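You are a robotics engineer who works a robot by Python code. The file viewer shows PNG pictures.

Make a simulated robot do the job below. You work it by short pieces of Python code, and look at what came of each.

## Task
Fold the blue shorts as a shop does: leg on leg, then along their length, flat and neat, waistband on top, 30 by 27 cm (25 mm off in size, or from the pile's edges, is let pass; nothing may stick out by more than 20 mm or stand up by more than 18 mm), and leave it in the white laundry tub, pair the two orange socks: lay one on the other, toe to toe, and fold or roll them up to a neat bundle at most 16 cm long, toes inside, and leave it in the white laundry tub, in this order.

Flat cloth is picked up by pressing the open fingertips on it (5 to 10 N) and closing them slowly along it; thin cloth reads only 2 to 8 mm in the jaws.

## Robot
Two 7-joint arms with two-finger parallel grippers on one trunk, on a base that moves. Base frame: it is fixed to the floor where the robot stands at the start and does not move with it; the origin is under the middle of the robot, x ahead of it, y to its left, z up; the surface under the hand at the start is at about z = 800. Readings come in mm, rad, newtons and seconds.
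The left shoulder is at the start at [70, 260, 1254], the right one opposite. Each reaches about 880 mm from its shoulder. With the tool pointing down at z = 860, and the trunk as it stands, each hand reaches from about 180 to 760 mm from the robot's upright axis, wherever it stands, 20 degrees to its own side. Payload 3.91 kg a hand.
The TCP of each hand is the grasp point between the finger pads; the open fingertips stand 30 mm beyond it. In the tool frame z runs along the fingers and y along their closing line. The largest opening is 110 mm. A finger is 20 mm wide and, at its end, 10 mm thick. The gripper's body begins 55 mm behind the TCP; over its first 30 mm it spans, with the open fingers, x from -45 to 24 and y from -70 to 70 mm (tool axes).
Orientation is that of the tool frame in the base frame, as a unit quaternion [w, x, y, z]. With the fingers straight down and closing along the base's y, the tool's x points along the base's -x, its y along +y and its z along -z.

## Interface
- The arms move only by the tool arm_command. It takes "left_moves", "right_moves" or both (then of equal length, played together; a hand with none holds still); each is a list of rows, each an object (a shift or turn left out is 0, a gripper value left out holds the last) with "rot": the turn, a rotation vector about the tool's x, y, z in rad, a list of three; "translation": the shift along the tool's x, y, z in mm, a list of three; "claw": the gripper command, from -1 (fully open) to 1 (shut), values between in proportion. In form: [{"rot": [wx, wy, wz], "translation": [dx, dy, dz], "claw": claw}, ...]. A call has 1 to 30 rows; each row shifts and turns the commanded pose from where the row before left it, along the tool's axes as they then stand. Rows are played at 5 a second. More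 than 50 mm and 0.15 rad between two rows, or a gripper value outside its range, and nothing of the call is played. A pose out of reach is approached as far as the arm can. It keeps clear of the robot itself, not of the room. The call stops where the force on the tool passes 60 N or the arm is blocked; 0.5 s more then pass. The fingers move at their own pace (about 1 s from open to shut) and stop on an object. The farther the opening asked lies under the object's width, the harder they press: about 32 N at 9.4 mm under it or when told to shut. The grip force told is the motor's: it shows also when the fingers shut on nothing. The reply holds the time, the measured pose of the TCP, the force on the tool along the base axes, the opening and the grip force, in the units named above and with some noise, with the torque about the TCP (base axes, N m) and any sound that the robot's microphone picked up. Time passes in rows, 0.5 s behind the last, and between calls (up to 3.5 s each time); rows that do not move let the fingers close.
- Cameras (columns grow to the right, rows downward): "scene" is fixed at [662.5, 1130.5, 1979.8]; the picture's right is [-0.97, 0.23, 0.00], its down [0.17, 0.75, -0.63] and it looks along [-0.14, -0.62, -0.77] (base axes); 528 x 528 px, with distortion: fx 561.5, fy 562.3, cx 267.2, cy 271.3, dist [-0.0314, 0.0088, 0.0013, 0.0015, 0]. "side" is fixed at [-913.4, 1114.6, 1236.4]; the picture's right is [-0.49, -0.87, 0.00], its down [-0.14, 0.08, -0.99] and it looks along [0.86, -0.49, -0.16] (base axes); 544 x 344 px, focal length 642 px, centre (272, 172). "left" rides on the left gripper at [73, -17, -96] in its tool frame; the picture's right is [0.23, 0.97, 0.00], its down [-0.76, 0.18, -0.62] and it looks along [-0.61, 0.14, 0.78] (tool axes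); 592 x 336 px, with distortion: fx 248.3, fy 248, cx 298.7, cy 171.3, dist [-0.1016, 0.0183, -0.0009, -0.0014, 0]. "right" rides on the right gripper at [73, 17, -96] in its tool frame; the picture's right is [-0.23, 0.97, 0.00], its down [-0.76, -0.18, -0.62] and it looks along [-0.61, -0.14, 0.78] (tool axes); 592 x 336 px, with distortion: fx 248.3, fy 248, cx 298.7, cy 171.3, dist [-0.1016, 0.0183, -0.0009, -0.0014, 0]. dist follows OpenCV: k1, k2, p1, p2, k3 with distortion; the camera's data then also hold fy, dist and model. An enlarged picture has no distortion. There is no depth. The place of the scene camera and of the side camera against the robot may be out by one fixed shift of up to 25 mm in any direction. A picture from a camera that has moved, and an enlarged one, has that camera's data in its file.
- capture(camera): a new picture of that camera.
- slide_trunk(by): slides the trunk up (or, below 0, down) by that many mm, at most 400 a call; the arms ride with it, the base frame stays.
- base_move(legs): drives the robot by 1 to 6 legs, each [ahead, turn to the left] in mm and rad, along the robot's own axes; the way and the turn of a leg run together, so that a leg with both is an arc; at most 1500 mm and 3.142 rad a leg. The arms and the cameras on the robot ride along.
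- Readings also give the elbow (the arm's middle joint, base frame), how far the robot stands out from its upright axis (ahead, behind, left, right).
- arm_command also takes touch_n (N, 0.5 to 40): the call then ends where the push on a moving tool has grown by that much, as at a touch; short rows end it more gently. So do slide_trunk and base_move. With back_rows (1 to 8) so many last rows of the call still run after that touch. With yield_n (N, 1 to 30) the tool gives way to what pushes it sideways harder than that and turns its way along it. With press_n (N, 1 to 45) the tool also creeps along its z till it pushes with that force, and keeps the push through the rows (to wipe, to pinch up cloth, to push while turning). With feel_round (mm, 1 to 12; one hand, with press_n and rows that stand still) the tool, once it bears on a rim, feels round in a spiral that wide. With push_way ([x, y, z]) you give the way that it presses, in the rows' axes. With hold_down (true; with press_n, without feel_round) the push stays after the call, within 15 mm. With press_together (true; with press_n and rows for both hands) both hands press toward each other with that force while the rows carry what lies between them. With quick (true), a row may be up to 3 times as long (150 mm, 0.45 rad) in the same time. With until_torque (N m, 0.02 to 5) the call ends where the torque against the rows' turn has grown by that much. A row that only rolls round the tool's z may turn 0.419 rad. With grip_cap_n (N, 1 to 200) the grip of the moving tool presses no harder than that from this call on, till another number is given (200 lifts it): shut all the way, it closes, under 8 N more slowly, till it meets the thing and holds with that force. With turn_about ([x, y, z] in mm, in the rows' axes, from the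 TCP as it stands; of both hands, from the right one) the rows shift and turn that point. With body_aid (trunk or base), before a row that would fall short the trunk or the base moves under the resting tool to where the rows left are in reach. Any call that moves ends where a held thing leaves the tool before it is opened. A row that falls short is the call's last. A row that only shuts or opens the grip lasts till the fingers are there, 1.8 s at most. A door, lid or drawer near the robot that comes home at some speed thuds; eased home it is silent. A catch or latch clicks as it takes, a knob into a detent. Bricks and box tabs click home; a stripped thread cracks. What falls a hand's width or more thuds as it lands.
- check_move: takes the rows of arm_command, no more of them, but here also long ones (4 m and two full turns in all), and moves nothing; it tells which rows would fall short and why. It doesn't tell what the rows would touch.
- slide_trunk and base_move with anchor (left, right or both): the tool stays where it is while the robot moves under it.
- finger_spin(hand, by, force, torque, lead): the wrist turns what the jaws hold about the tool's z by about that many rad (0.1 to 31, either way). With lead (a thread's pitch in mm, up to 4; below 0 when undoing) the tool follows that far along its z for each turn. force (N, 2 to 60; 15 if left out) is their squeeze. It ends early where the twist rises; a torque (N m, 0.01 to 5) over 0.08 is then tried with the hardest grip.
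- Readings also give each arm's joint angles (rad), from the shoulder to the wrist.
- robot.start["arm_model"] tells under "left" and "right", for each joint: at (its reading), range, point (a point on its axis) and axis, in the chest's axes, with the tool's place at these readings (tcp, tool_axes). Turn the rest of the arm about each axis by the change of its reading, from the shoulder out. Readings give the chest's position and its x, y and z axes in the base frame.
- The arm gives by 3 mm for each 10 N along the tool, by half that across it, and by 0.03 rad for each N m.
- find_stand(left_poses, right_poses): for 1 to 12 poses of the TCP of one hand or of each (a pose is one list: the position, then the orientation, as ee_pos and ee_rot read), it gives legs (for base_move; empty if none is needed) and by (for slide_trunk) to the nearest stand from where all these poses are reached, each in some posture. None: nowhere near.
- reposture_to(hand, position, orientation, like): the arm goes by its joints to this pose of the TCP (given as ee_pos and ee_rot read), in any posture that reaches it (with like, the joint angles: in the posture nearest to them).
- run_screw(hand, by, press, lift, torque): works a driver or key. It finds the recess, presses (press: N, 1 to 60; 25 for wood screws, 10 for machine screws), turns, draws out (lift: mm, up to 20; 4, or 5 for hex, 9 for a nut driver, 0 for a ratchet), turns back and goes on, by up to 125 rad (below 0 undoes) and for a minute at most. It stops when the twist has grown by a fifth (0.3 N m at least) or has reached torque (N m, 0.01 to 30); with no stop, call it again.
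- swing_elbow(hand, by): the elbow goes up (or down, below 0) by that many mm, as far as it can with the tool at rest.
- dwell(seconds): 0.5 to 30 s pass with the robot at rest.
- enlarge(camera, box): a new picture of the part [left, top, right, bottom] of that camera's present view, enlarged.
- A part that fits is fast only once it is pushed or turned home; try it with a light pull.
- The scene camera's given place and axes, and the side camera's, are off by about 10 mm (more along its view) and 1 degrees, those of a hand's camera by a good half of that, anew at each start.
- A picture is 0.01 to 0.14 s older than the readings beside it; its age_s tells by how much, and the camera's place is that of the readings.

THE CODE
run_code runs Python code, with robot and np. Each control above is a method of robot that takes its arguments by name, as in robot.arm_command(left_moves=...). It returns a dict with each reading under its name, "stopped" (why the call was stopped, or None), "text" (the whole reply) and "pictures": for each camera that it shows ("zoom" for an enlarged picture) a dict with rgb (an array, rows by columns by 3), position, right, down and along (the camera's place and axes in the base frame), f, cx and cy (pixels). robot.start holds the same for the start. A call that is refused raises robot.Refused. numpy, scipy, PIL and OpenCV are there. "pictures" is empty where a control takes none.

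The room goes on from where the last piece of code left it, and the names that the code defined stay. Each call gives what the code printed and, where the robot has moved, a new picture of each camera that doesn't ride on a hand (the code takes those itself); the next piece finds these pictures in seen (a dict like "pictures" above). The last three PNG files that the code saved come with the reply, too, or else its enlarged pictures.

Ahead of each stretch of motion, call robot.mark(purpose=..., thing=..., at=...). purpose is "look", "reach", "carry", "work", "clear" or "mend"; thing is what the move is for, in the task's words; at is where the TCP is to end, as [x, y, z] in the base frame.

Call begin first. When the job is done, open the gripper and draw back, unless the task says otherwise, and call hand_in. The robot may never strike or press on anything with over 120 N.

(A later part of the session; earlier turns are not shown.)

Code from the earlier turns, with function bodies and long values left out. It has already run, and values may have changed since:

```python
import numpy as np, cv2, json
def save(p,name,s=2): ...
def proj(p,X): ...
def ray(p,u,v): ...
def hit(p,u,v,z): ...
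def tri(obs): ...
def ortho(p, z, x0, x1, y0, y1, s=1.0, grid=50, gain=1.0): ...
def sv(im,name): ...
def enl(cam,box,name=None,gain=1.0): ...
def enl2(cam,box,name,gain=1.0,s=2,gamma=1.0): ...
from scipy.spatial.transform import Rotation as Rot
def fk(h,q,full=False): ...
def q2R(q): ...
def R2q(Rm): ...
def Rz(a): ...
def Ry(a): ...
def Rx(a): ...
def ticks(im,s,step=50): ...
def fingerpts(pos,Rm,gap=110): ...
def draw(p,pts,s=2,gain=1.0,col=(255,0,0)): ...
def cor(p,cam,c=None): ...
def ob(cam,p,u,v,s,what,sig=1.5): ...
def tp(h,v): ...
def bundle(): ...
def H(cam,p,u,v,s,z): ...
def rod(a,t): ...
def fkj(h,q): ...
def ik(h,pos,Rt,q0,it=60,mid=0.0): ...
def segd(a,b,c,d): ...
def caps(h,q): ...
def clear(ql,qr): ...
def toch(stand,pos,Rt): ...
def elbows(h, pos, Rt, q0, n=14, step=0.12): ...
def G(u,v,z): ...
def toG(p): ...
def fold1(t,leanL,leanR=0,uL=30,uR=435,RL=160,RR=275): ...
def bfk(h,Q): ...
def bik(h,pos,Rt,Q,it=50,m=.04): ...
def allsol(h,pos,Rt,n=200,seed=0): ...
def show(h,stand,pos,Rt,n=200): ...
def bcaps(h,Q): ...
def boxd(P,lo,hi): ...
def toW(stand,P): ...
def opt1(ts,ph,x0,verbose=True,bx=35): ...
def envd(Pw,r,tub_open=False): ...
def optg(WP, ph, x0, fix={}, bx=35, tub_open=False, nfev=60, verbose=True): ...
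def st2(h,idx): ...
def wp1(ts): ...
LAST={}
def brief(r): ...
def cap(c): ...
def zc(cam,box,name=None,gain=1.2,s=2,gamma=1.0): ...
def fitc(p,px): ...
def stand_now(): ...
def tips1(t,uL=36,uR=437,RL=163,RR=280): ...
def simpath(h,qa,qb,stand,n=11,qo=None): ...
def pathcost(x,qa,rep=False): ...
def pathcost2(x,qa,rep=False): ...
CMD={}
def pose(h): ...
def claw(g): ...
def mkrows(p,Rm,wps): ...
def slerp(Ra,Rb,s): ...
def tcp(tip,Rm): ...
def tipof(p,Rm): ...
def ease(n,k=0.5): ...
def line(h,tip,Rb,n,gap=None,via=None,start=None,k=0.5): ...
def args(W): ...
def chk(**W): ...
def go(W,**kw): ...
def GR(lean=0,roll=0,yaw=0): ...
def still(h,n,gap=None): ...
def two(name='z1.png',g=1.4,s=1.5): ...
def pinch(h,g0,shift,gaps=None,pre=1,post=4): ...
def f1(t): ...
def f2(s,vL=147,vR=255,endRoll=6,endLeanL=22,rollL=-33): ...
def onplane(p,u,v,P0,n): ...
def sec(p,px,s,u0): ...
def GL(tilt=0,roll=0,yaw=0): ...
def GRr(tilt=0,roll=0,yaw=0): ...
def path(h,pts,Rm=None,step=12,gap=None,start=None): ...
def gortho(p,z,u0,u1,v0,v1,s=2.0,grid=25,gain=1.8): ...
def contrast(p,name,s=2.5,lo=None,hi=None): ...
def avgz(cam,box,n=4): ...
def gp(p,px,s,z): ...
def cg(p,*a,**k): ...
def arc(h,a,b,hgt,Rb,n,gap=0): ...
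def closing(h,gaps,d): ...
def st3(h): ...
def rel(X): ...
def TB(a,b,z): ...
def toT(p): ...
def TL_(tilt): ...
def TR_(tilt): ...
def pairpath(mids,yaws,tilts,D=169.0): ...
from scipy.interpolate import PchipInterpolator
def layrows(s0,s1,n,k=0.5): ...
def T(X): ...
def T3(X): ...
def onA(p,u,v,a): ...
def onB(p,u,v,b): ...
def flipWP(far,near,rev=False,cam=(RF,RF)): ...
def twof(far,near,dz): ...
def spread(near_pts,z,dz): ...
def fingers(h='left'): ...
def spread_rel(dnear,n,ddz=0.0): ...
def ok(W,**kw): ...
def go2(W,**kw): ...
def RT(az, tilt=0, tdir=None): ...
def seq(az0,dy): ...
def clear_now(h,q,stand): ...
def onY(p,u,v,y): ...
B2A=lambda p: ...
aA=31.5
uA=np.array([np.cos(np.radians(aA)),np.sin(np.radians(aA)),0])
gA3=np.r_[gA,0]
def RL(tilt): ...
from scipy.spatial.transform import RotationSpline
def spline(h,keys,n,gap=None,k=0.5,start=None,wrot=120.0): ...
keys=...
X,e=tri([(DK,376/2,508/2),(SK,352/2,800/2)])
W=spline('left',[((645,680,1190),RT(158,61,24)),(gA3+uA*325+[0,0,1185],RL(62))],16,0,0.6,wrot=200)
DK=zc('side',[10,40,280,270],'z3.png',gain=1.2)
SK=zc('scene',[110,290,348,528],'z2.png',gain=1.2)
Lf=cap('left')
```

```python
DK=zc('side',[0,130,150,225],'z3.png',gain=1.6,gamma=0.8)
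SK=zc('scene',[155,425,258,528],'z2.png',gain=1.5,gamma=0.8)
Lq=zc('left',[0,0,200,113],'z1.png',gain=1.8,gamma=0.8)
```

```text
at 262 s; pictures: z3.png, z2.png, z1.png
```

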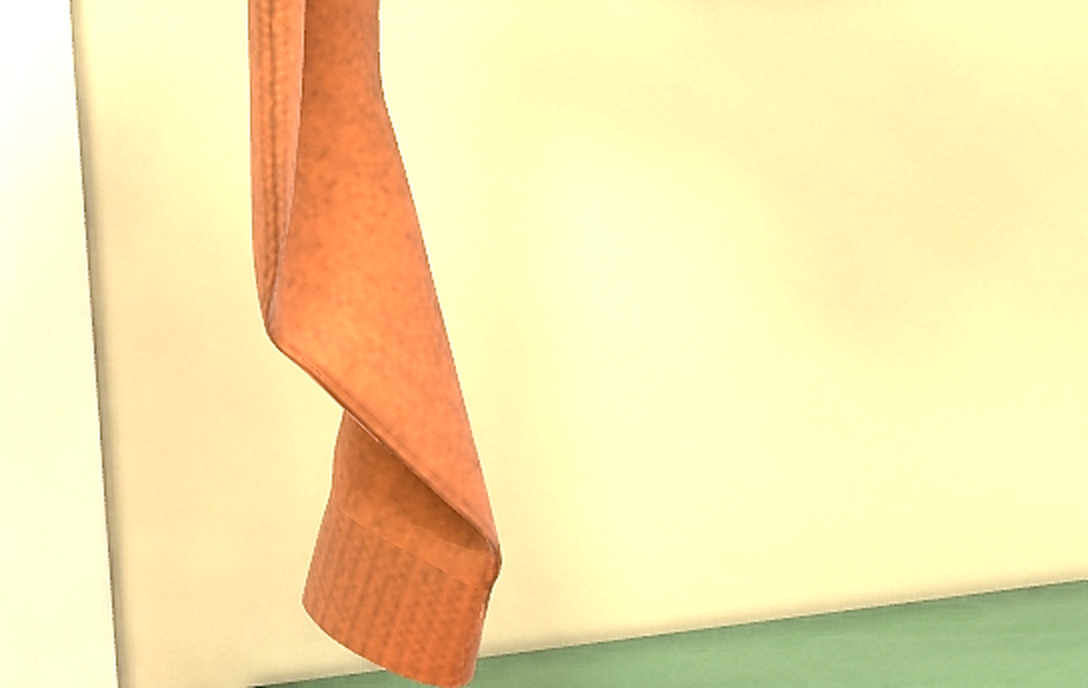

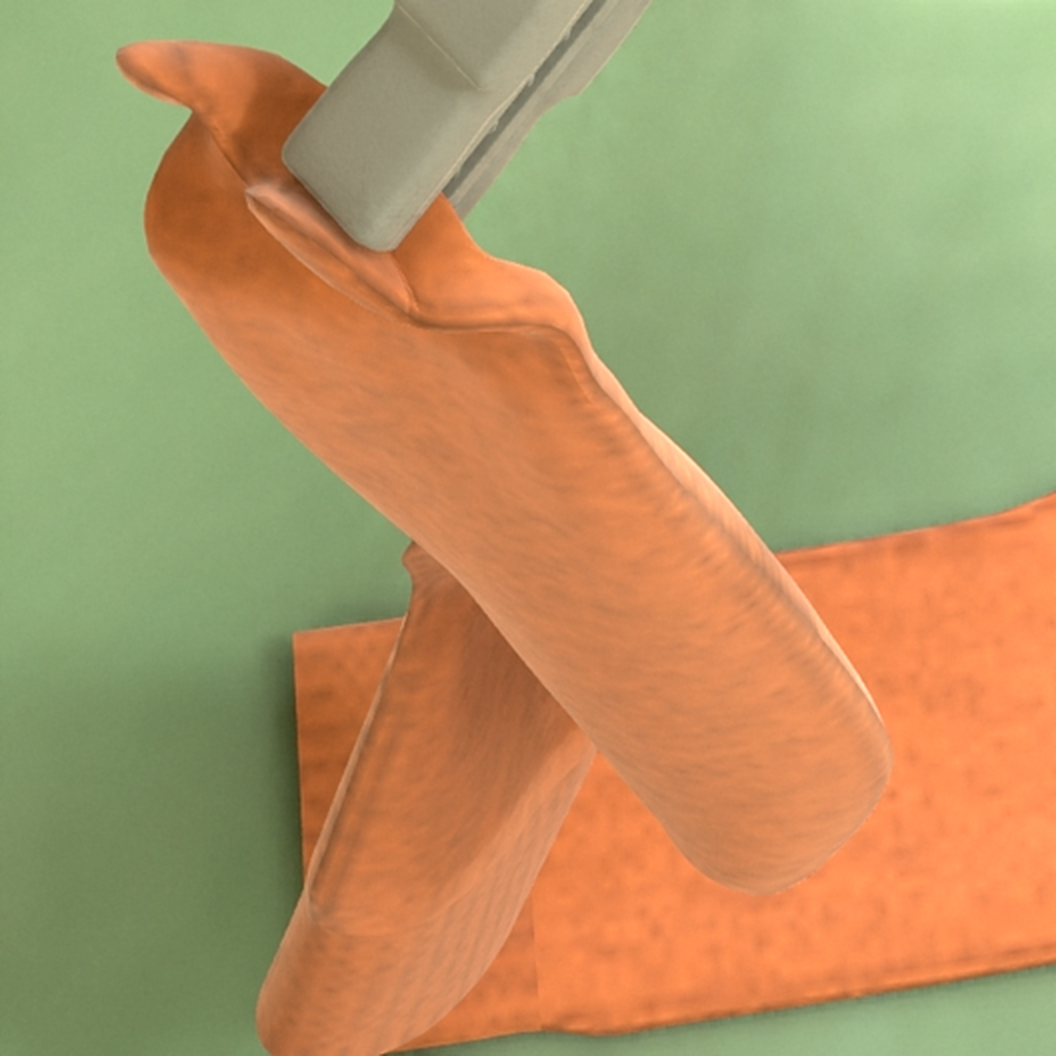

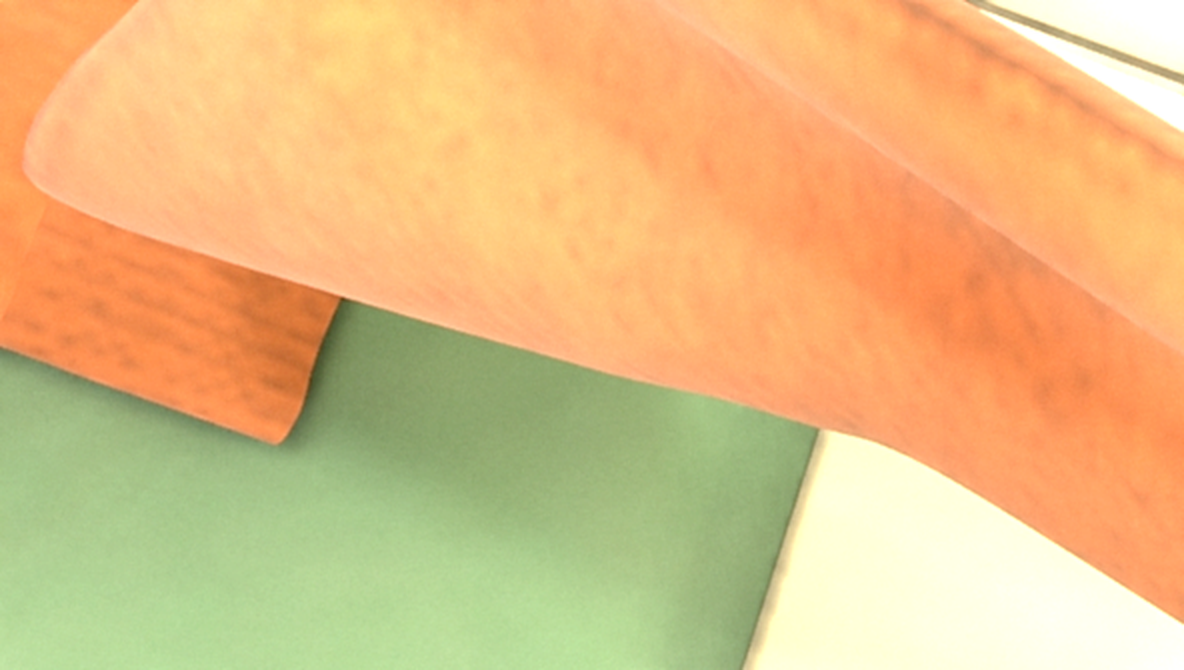

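```python
def tr(*o):
    X,e=tri([(p,u/2,v/2) for p,u,v in o]); return np.round(X),[float(x) for x in e]
print('heel',tr((DK,270,335),(SK,885,770)),tr((DK,270,335),(SK,770,890)))
print('cuff left',tr((DK,303,603),(SK,262,1025)),tr((DK,303,603),(SK,300,1056)))
print('cuff rib left',tr((DK,332,500),(SK,306,895)))
print('inner bend',tr((DK,381,85),(SK,403,560)),tr((DK,381,85),(Lq,870,437)))
print('kink',tr((DK,499,560),(Lq,25,165)))
print('cuff right',tr((DK,470,686),(SK,595,750)),tr((DK,470,686),(SK,540,870)))
print('toe shoulders',tr((SK,575,340),(Lf,642,190)) if False else '')
for z in(830,840,850): print(z,np.round(hit(DK,470/2,686/2,z)))
```

```text
heel (array([646., 836., 971.]), [7.9, 7.9]) (array([668., 841., 966.]), [0.5, 0.5])
cuff left (array([766., 815., 854.]), [3.5, 3.5]) (array([760., 819., 855.]), [0.5, 0.5])
cuff rib left (array([752., 806., 893.]), [3.4, 3.4])
inner bend (array([ 716.,  795., 1039.]), [3.7, 3.7]) (array([ 711.,  794., 1041.]), [2.0, 2.0])
kink (array([686., 771., 879.]), [3.2, 3.2])
cuff right (array([699., 773., 834.]), [3.6, 3.6]) (array([712., 780., 828.]), [6.7, 6.7])
toe shoulders 
830 [709. 774. 830.]
840 [669. 783. 840.]
850 [628. 791. 850.]
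at 262 s; pictures: none, as the robot has not moved
```

```python
r=brief(robot.base_move(legs=[[0,-0.5]],anchor='left')); CMD.clear()
print([l for l in r['text'].split('\n') if not l.startswith(('t:','left_','right_'))])
def RLr(tilt,roll,hd=None):
    hd=aA if hd is None else hd
    return RT(hd+90+roll,tilt,hd)
keys=[((760,815,1183),RLr(60,-50)),((805,822,1180),RLr(58,-105)),((790,790,1130),RLr(55,-100)),((730,740,1080),RLr(50,-70)),((610,720,990),RLr(40,-20)),(gA3+[0,0,815],RL(20))]
print(robot.check_move(**args({'left':[(tcp(t,Rm),Rm,None) for t,Rm in keys]}))['text'])
```

```text
t 266.9 stopped: None
left tip [ 698.6  813.  1184. ] z [ 0.74  0.47 -0.47] y [0.4  0.25 0.88] F [0.1, 0.1, -0.3] gap 2.7 32.1 q [ 0.48  0.57  1.39  1.52 -0.37 -1.18 -1.75] elb [402.0, 472.0, 1144.0]
right tip [ 261.5 -324.3 1195.4] z [ 0. -0. -1.] y [-0.79  0.62 -0.  ] F [-0.4, -0.3, 0.1] gap 48.4 0.0 q [ 2.11  0.75 -2.04  2.22 -1.27  0.26  1.63] elb [80.0, -469.0, 1549.0]
base [-3.1, 126.3, -0.451] chest [-3.4, 123.6, 1408.5]
['trunk travel left (down, up): [-919.0, 21.0]', 'robot x, y, heading: [-3.1, 126.3, -0.451]', 'stands out: [490.0, 280.0, 940.0, 580.0]', 'chest position: [-3.4, 123.6, 1408.5]', 'chest axes: [[0.9021, -0.4315, 0.0], [0.4315, 0.9021, -0.0004], [0.0002, 0.0003, 1.0]]', 'stops so far: 3']
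every row is in reach
at 268 s; pictures: scene, side
```

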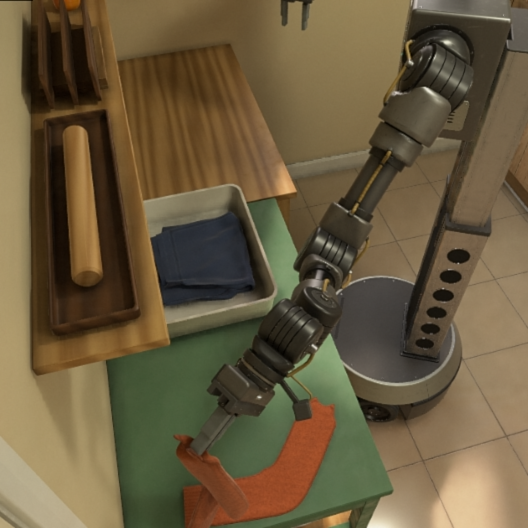

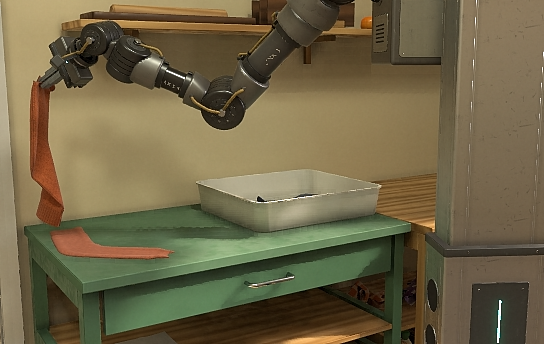

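```python
a=zc('side',[50,10,90,40],None); b=zc('scene',[150,320,190,360],None)
save(np.hstack([cv2.resize(a['rgb'],(816,516)),cv2.resize(b['rgb'],(516,516))]),'z1.png',1)
print(a['rgb'].shape,b['rgb'].shape)
def track(h,W,stand=None):
    # follow waypoints in the model from the present joints (least change)
    stand=stand or stand_now(); q=np.array(LAST[h+'_joint angles']); out=[]
    for p_,R_,_ in W:
        Q,e,pts=bik(h,*toch(stand,p_,R_),q[None].copy()); q=Q[0]; out.append(q)
    return np.array(out)
W=spline('left',[((790,822,1180),RLr(72,-90))],13,0,0.7)
QQ=track('left',W); st=stand_now()
for q in QQ[[3,7,12]]:
    e,Cw=clear_now('left',q,st); print(np.round(q,2),e[10:20])
chk(left=W)
```

```text
(344, 544, 3) (528, 528, 3)
[ 0.32  0.63  1.23  1.45 -0.36 -1.03 -1.89] [230. 197. 165.  97.  71. 102.  21. 116.  94. 118.]
[ 0.1   0.77  0.98  1.32 -0.29 -0.79 -2.15] [230. 189. 148.  70.  52.  95.  25.  61.  97. 110.]
[-0.01  0.93  0.76  1.18 -0.22 -0.59 -2.41] [216. 173. 130.  54.  44.  86.  52.  21. 102.  79.]
left_moves 13 max step 9.3 0.164
every row is in reach
at 268 s; pictures: scene, side, z1.png
```

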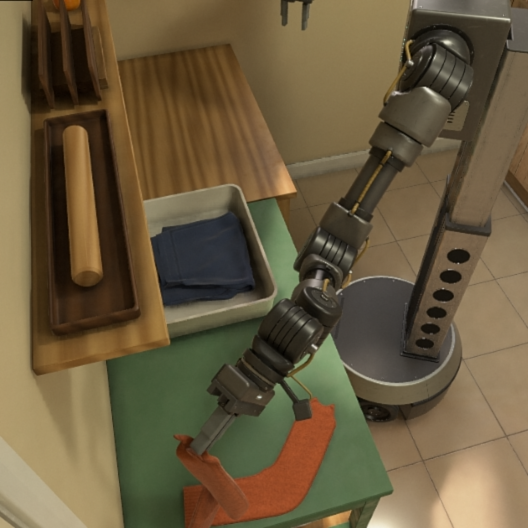

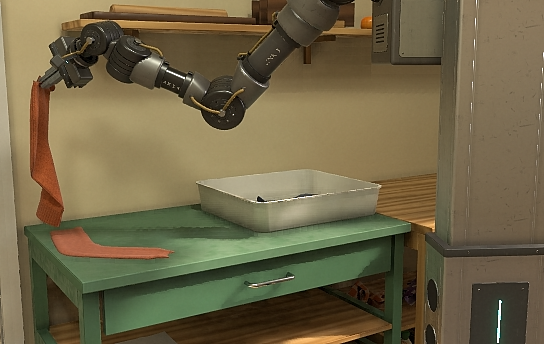

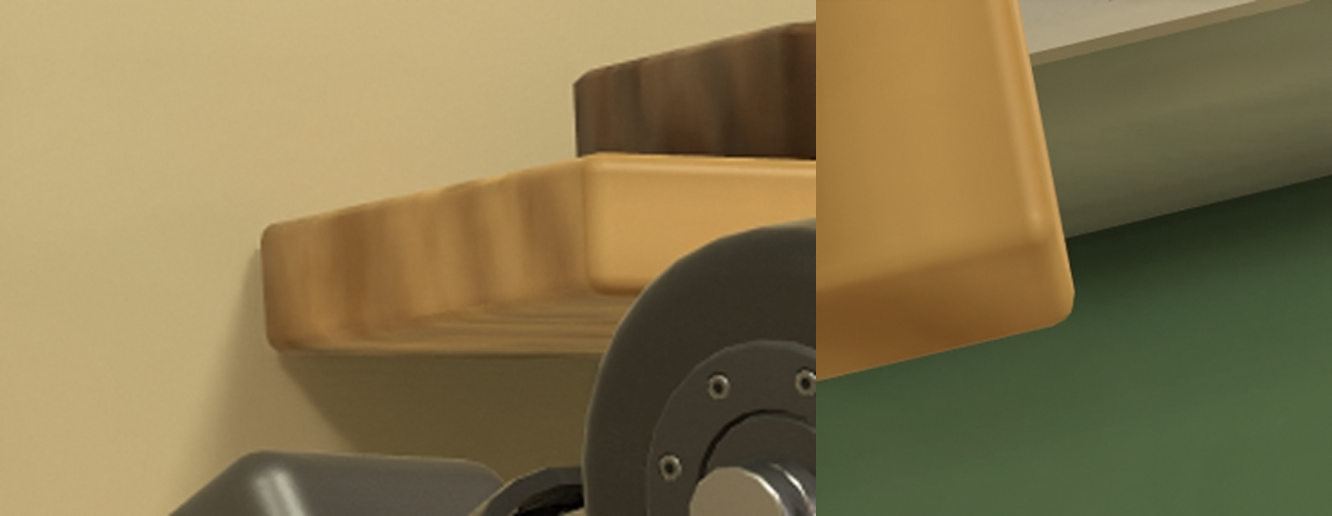

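```python
X,e=tri([(a,590/1.5,295/1.5),(b,(1072-816)*528/516,322*528/516)]); print(np.round(X),e, np.round(X@Rz(2.3)))
W=spline('left',[((790,824,1180),RLr(73,-90))],16,0,0.6)
if abs(X[1]-715)<12 and X[2]>1295:
    r=go2({'left':W})
    DK=zc('side',[0,110,190,245],'z3.png',gain=1.5,gamma=0.8)
    SK=zc('scene',[110,400,238,528],'z2.png',gain=1.4,gamma=0.8)
    Lf=cap('left'); save(Lf['rgb'],'z1.png',2)
```

```text
[ 706.  712. 1317.] [np.float64(1.1), np.float64(1.1)] [ 734.  683. 1317.]
t 272.1 stopped: None
left tip [ 789.8  822.6 1181.1] z [ 0.82  0.5  -0.29] y [ 0.52 -0.85  0.  ] F [-0.4, 0.4, 0.1] gap 2.7 31.6 q [-0.02  0.93  0.75  1.18 -0.21 -0.57 -2.41] elb [324.0, 604.0, 1198.0]
right tip [ 261.5 -324.6 1195.3] z [ 0. -0. -1.] y [-0.79  0.62 -0.  ] F [-0.3, -0.1, -0.1] gap 48.4 0.0 q [ 2.11  0.75 -2.04  2.22 -1.27  0.26  1.63] elb [80.0, -469.0, 1549.0]
base [-3.1, 126.3, -0.451] chest [-3.4, 123.2, 1408.4]
["left joints allow a turn about the tool's z of: [1.745, -6.283]", 'stops so far: 3']
at 272 s; pictures: scene, side, z3.png, z2.png, z1.png
```

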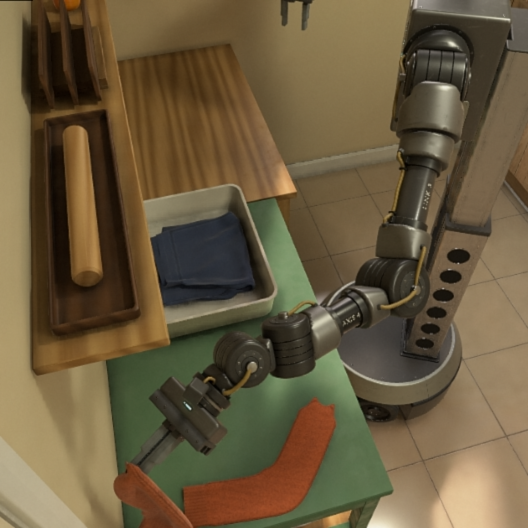

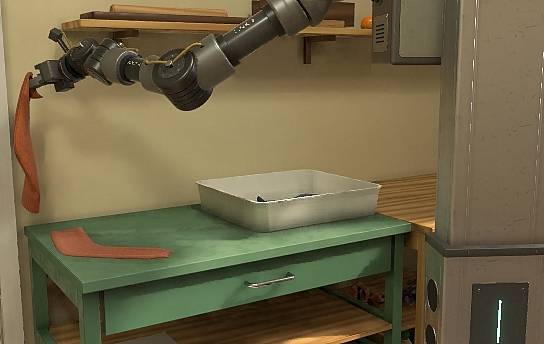

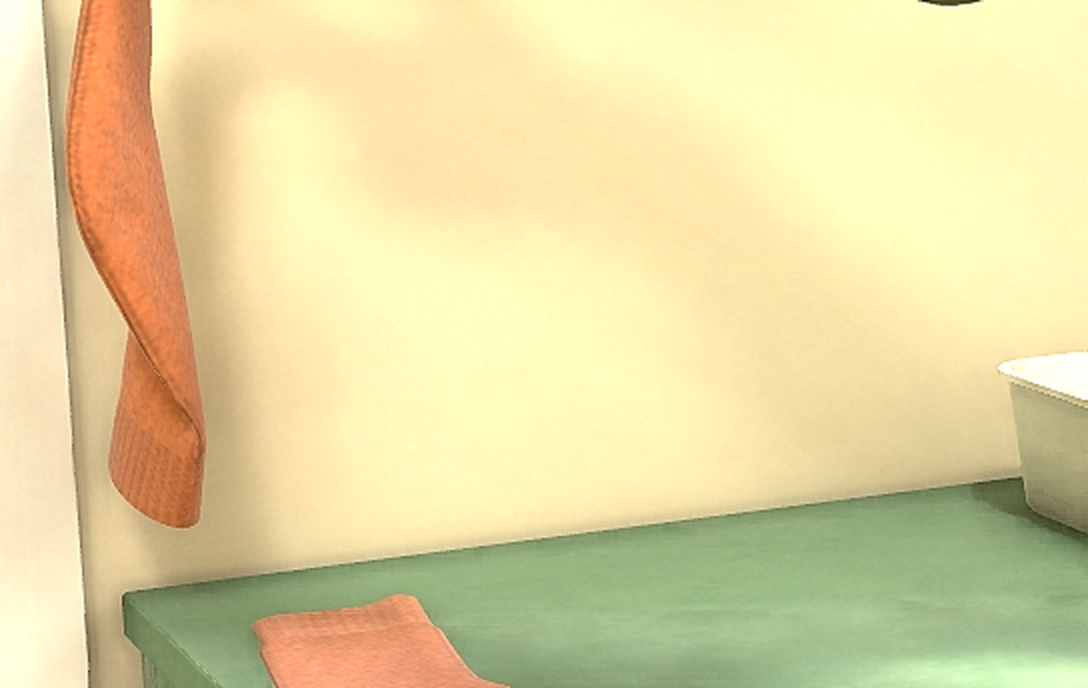

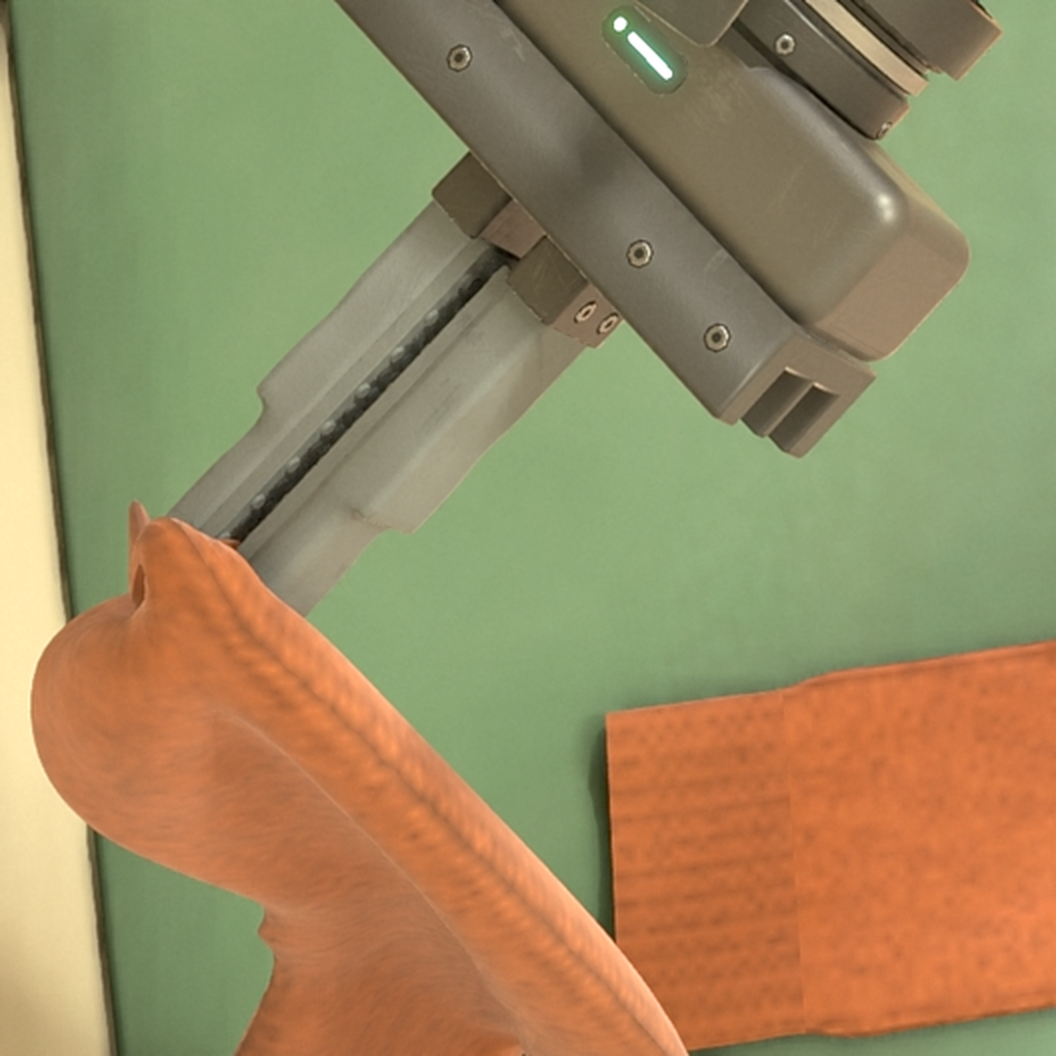

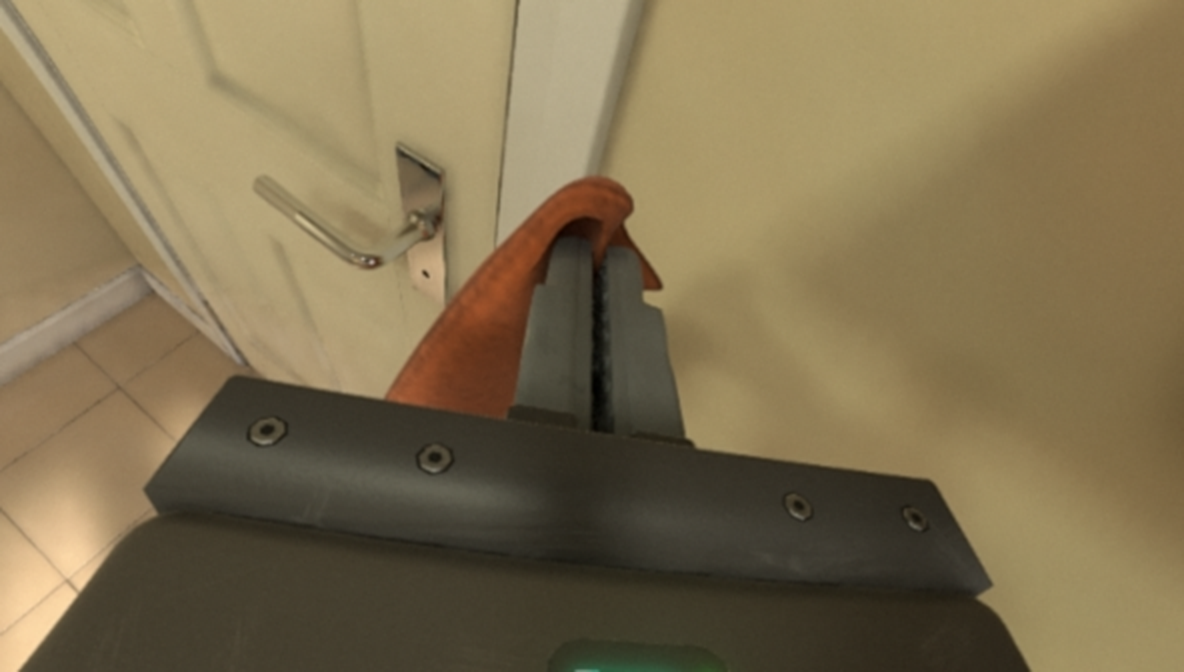

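```python
def onX(p,u,v,x):
    d=ray(p,u,v); o=p['position']; return o+d*(x-o[0])/d[0]
for nm,uv in[('outer',(192,527)),('inner',(110,475)),('kink',(205,445)),('heel',(68,150)),('bend',(151,100))]:
    print(nm,[np.round(onX(DK,uv[0]/2,uv[1]/2,x)) for x in(760,785,810,835)])
for z in(1040,1060): print('bend',np.round(hit(SK,262/2,935/2,z)))
print(tr((DK,151,100),(SK,262,935)))
DK2=zc('side',[0,60,120,135],'z3.png',gain=1.5,gamma=0.8)
```

```text
outer [array([760., 829., 855.]), array([785., 825., 850.]), array([810., 821., 844.]), array([835., 817., 839.])]
inner [array([760., 866., 886.]), array([785., 862., 881.]), array([810., 859., 875.]), array([835., 855., 870.])]
kink [array([760., 821., 896.]), array([785., 817., 891.]), array([810., 812., 886.]), array([835., 808., 881.])]
heel [array([ 760.,  875., 1046.]), array([ 785.,  872., 1044.]), array([ 810.,  868., 1041.]), array([ 835.,  865., 1038.])]
bend [array([ 760.,  836., 1068.]), array([ 785.,  832., 1066.]), array([ 810.,  828., 1064.]), array([ 835.,  824., 1061.])]
bend [ 806.  834. 1040.]
bend [ 803.  841. 1060.]
(array([ 802.,  835., 1063.]), [6.1, 6.1])
at 272 s; pictures: z3.png
```

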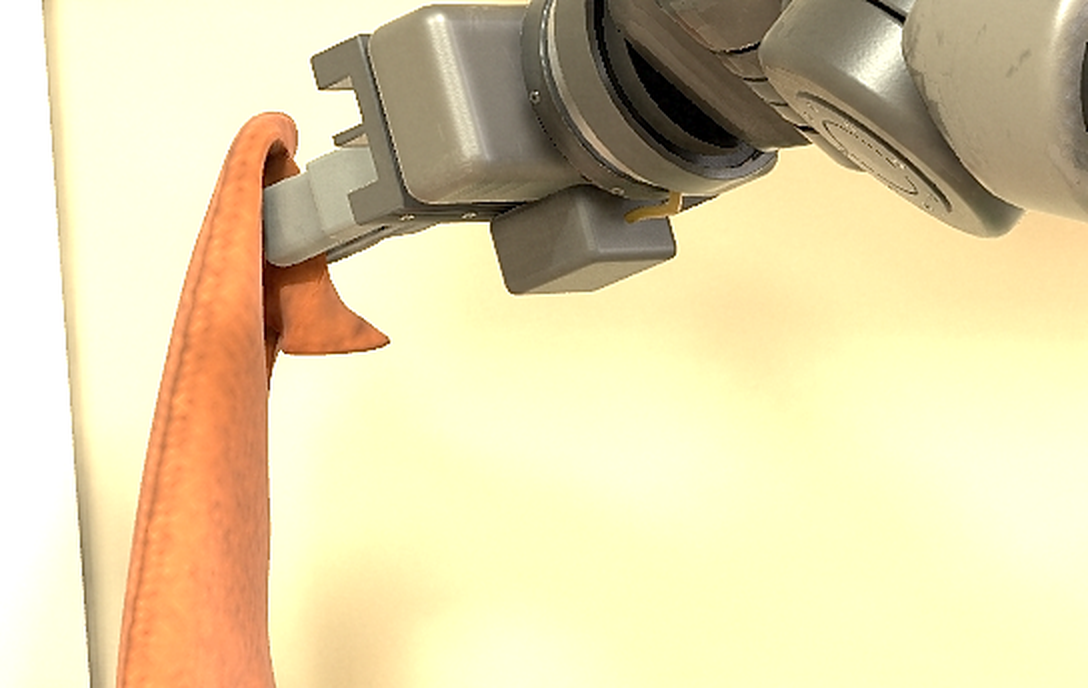

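```python
W=spline('left',[((782,812,1155),RLr(70,-90,-8))],10,0,0.7)
QQ=track('left',W); st=stand_now()
for q in QQ[[3,6,9]]:
    e,Cw=clear_now('left',q,st); print(np.round(q,2),e[10:20])
r=go2({'left':W})
DK=zc('side',[0,110,190,245],'z3.png',gain=1.5,gamma=0.8)
SK=zc('scene',[110,400,238,528],'z2.png',gain=1.4,gamma=0.8)
```

```text
[-0.1   0.99  0.87  1.04 -0.5  -0.29 -2.41] [229. 190. 153.  85.  73. 112.  66.  45. 116.  84.]
[-0.08  1.15  0.79  0.69 -0.72  0.12 -2.5 ] [219. 190. 167. 118. 102. 136.  84.  69. 124.  88.]
[ 0.18  1.33 -0.01  0.37 -0.54  0.67 -2.24] [190. 167. 151. 137. 120. 150.  97.  83. 125.  90.]
t 274.9 stopped: None
left tip [ 781.3  811.6 1155.9] z [ 0.93 -0.13 -0.34] y [-0.14 -0.99 -0.  ] F [0.0, -0.2, 0.1] gap 2.7 32.2 q [ 0.18  1.33  0.02  0.37 -0.57  0.66 -2.28] elb [372.0, 639.0, 1324.0]
right tip [ 261.3 -324.1 1195.5] z [ 0. -0. -1.] y [-0.79  0.61 -0.  ] F [-0.5, -0.2, 0.1] gap 48.4 0.2 q [ 2.11  0.75 -2.04  2.22 -1.27  0.26  1.63] elb [80.0, -469.0, 1548.0]
base [-3.1, 126.3, -0.449] chest [-3.9, 123.7, 1407.5]
["left joints allow a turn about the tool's z of: [2.094, -5.411]", 'stops so far: 3']
at 277 s; pictures: scene, side, z3.png, z2.png
```

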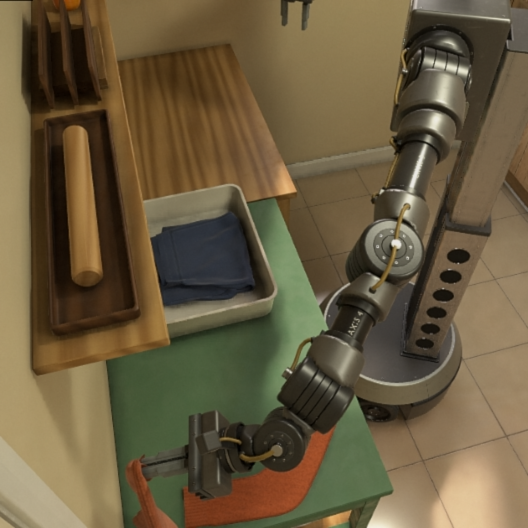

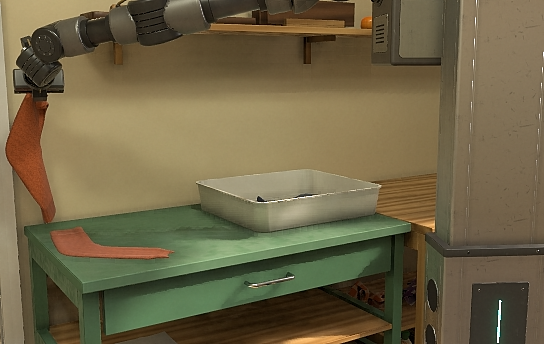

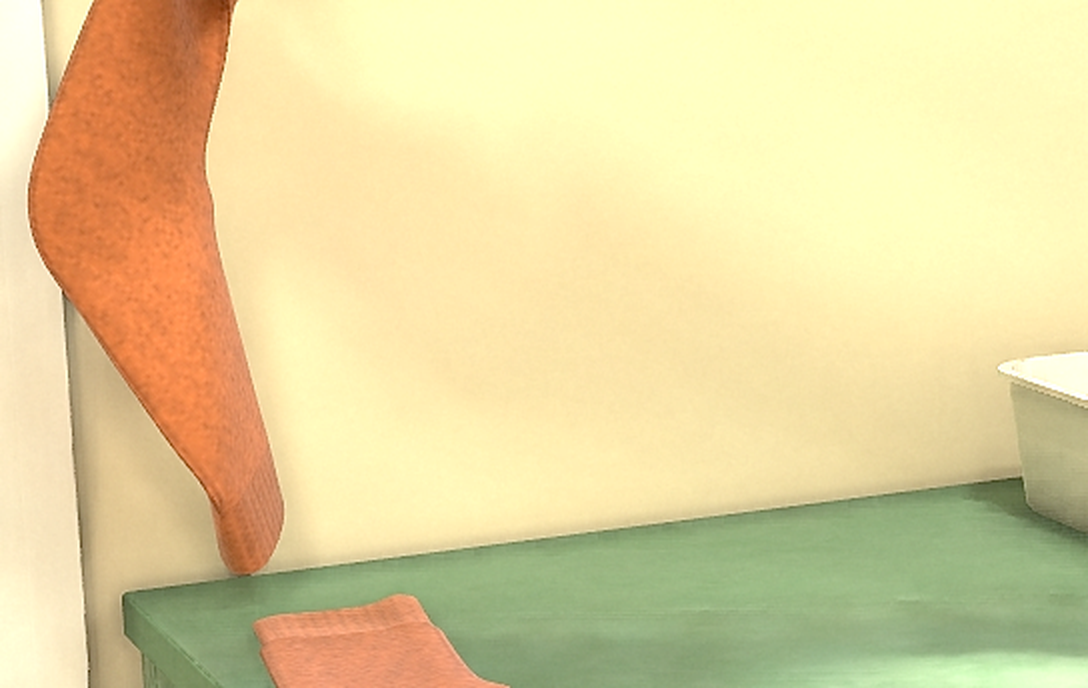

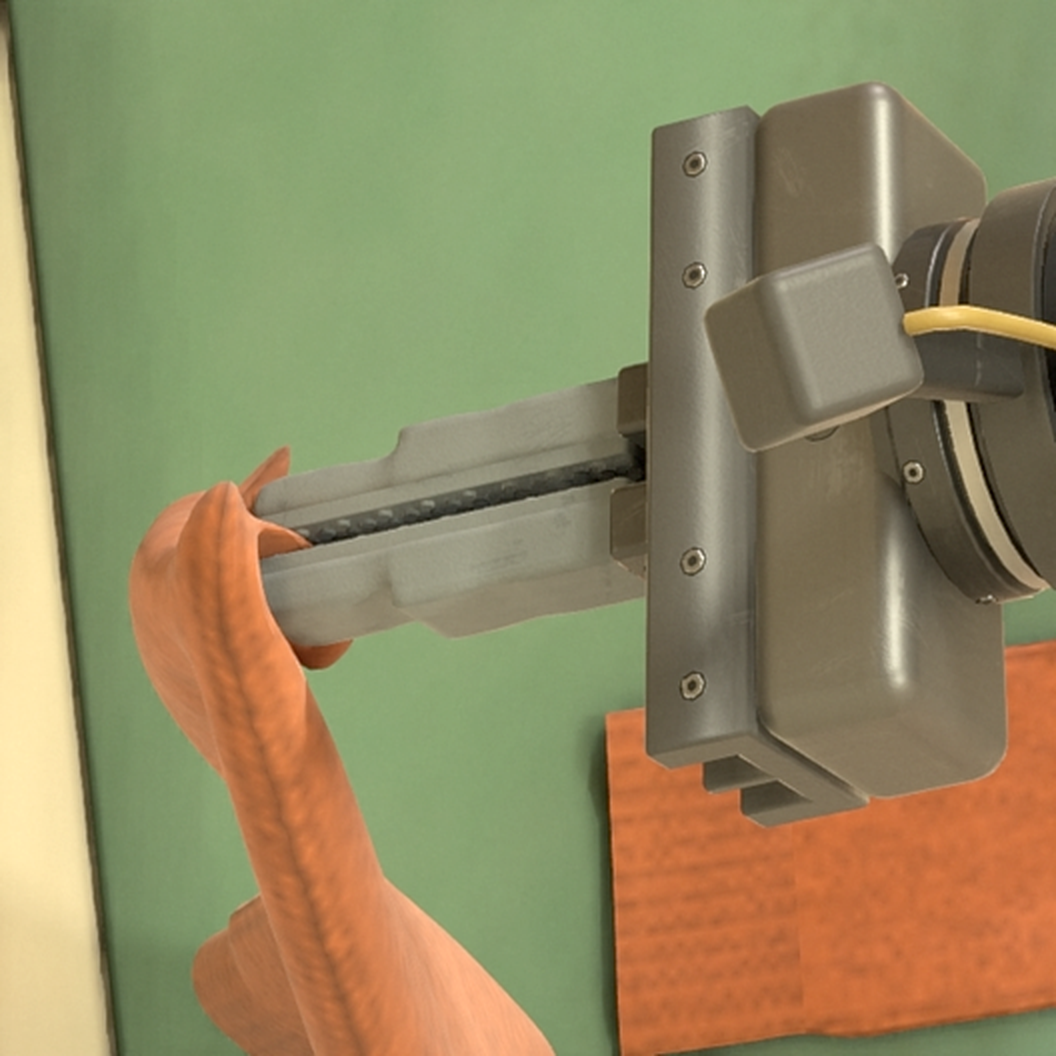

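```python
print([np.round(onX(DK,245/2,574/2,x)) for x in(760,775,790)],tr((DK,283,520),(SK,195,965)))
def onl(H,z,lat=0,dirn=207.5):
    d=np.array([np.cos(np.radians(dirn)),np.sin(np.radians(dirn)),0]); n=np.array([d[1],-d[0],0])
    return np.array([787,815,z])+d*H+n*lat
keys=[((787,814,1135),RLr(70,-90,-6)),(onl(14,1118,-3),RLr(69,-90,-6)),(onl(45,1095,-8),RLr(67,-90,-5)),(onl(88,1058,-10),RLr(64,-85,0))]
W=spline('left',keys,12,0,0.4)
r=go2({'left':W})
DK=zc('side',[0,150,170,270],'z3.png',gain=1.3,gamma=0.9)
SK=zc('scene',[140,400,268,528],'z2.png',gain=1.3,gamma=0.9)
```

```text
[array([760., 806., 828.]), array([775., 803., 825.]), array([790., 800., 821.])] (array([856., 769., 832.]), [1.4, 1.4])
t 279.9 stopped: None
left tip [ 713.5  764.6 1058.8] z [ 0.9  -0.   -0.44] y [ 0.03 -1.    0.08] F [-0.2, 0.6, 0.4] gap 2.7 31.8 q [-0.33  0.88  0.96  1.06 -0.74 -0.04 -2.4 ] elb [256.0, 629.0, 1193.0]
right tip [ 261.5 -324.6 1195.2] z [ 0. -0. -1.] y [-0.79  0.62 -0.  ] F [-0.3, -0.2, -0.1] gap 48.4 0.1 q [ 2.11  0.75 -2.04  2.22 -1.27  0.26  1.63] elb [79.0, -469.0, 1548.0]
base [-3.1, 126.3, -0.449] chest [-3.4, 123.2, 1407.5]
["left joints allow a turn about the tool's z of: [1.92, -6.283]", 'stops so far: 3']
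at 280 s; pictures: scene, side, z3.png, z2.png
```

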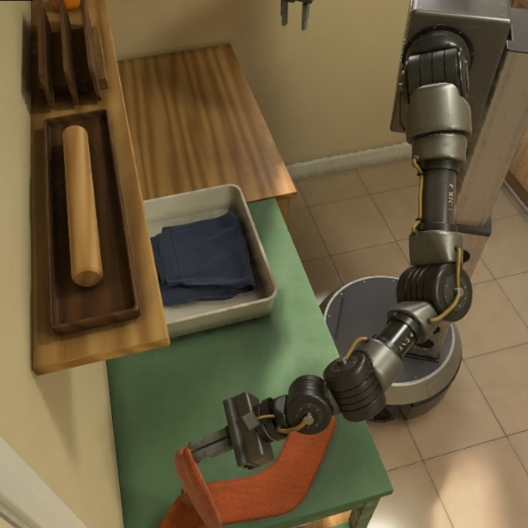

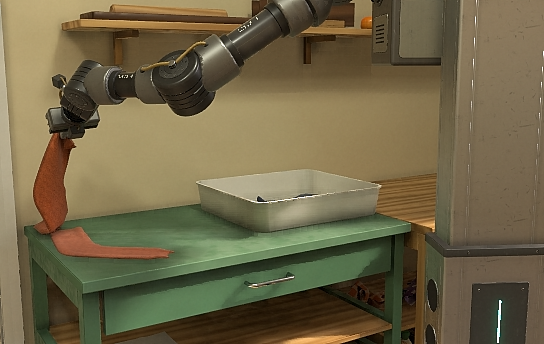

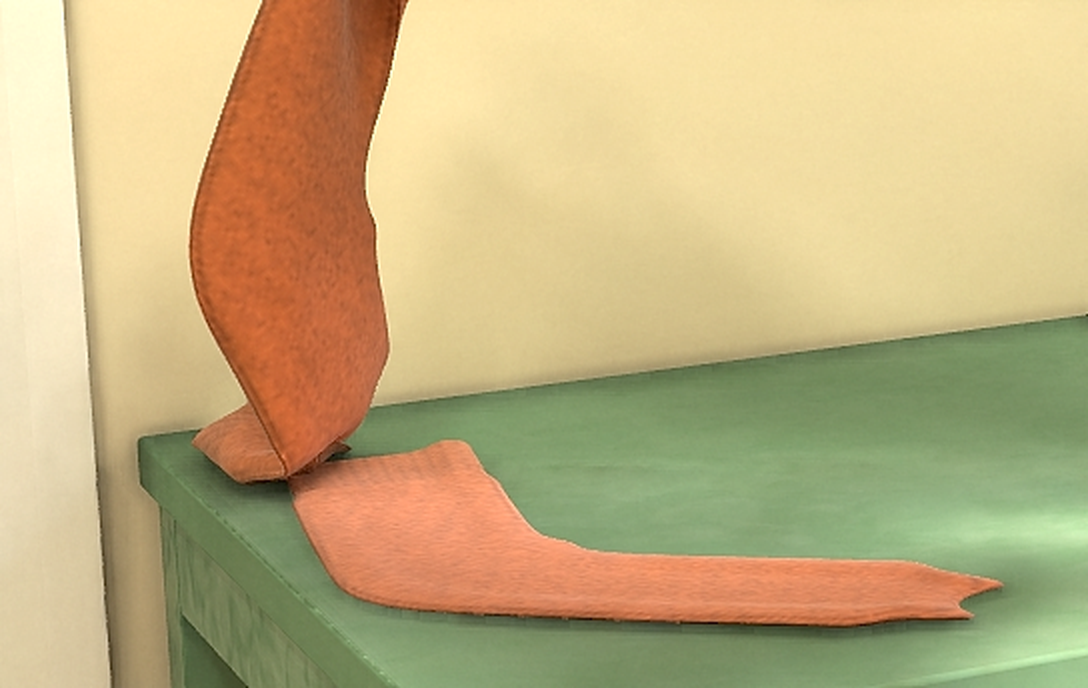

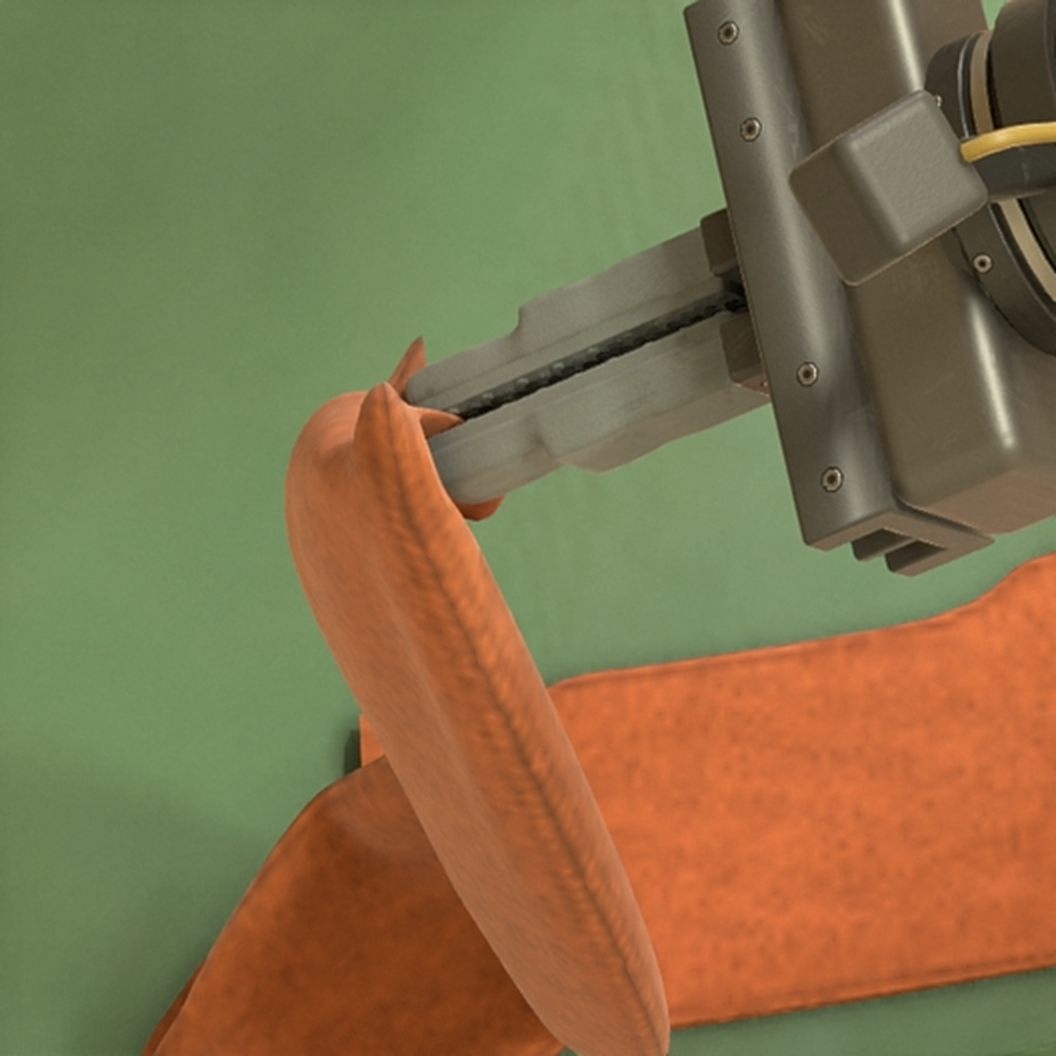

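```python
DK=zc('side',[25,205,85,243],'z3.png',gain=1.3,gamma=0.9)
Lf=cap('left'); save(Lf['rgb'],'z1.png',2)
SK=zc('scene',[140,450,230,528],'z2.png',gain=1.6,gamma=0.8)
```

```text
at 280 s; pictures: z3.png, z1.png, z2.png
```

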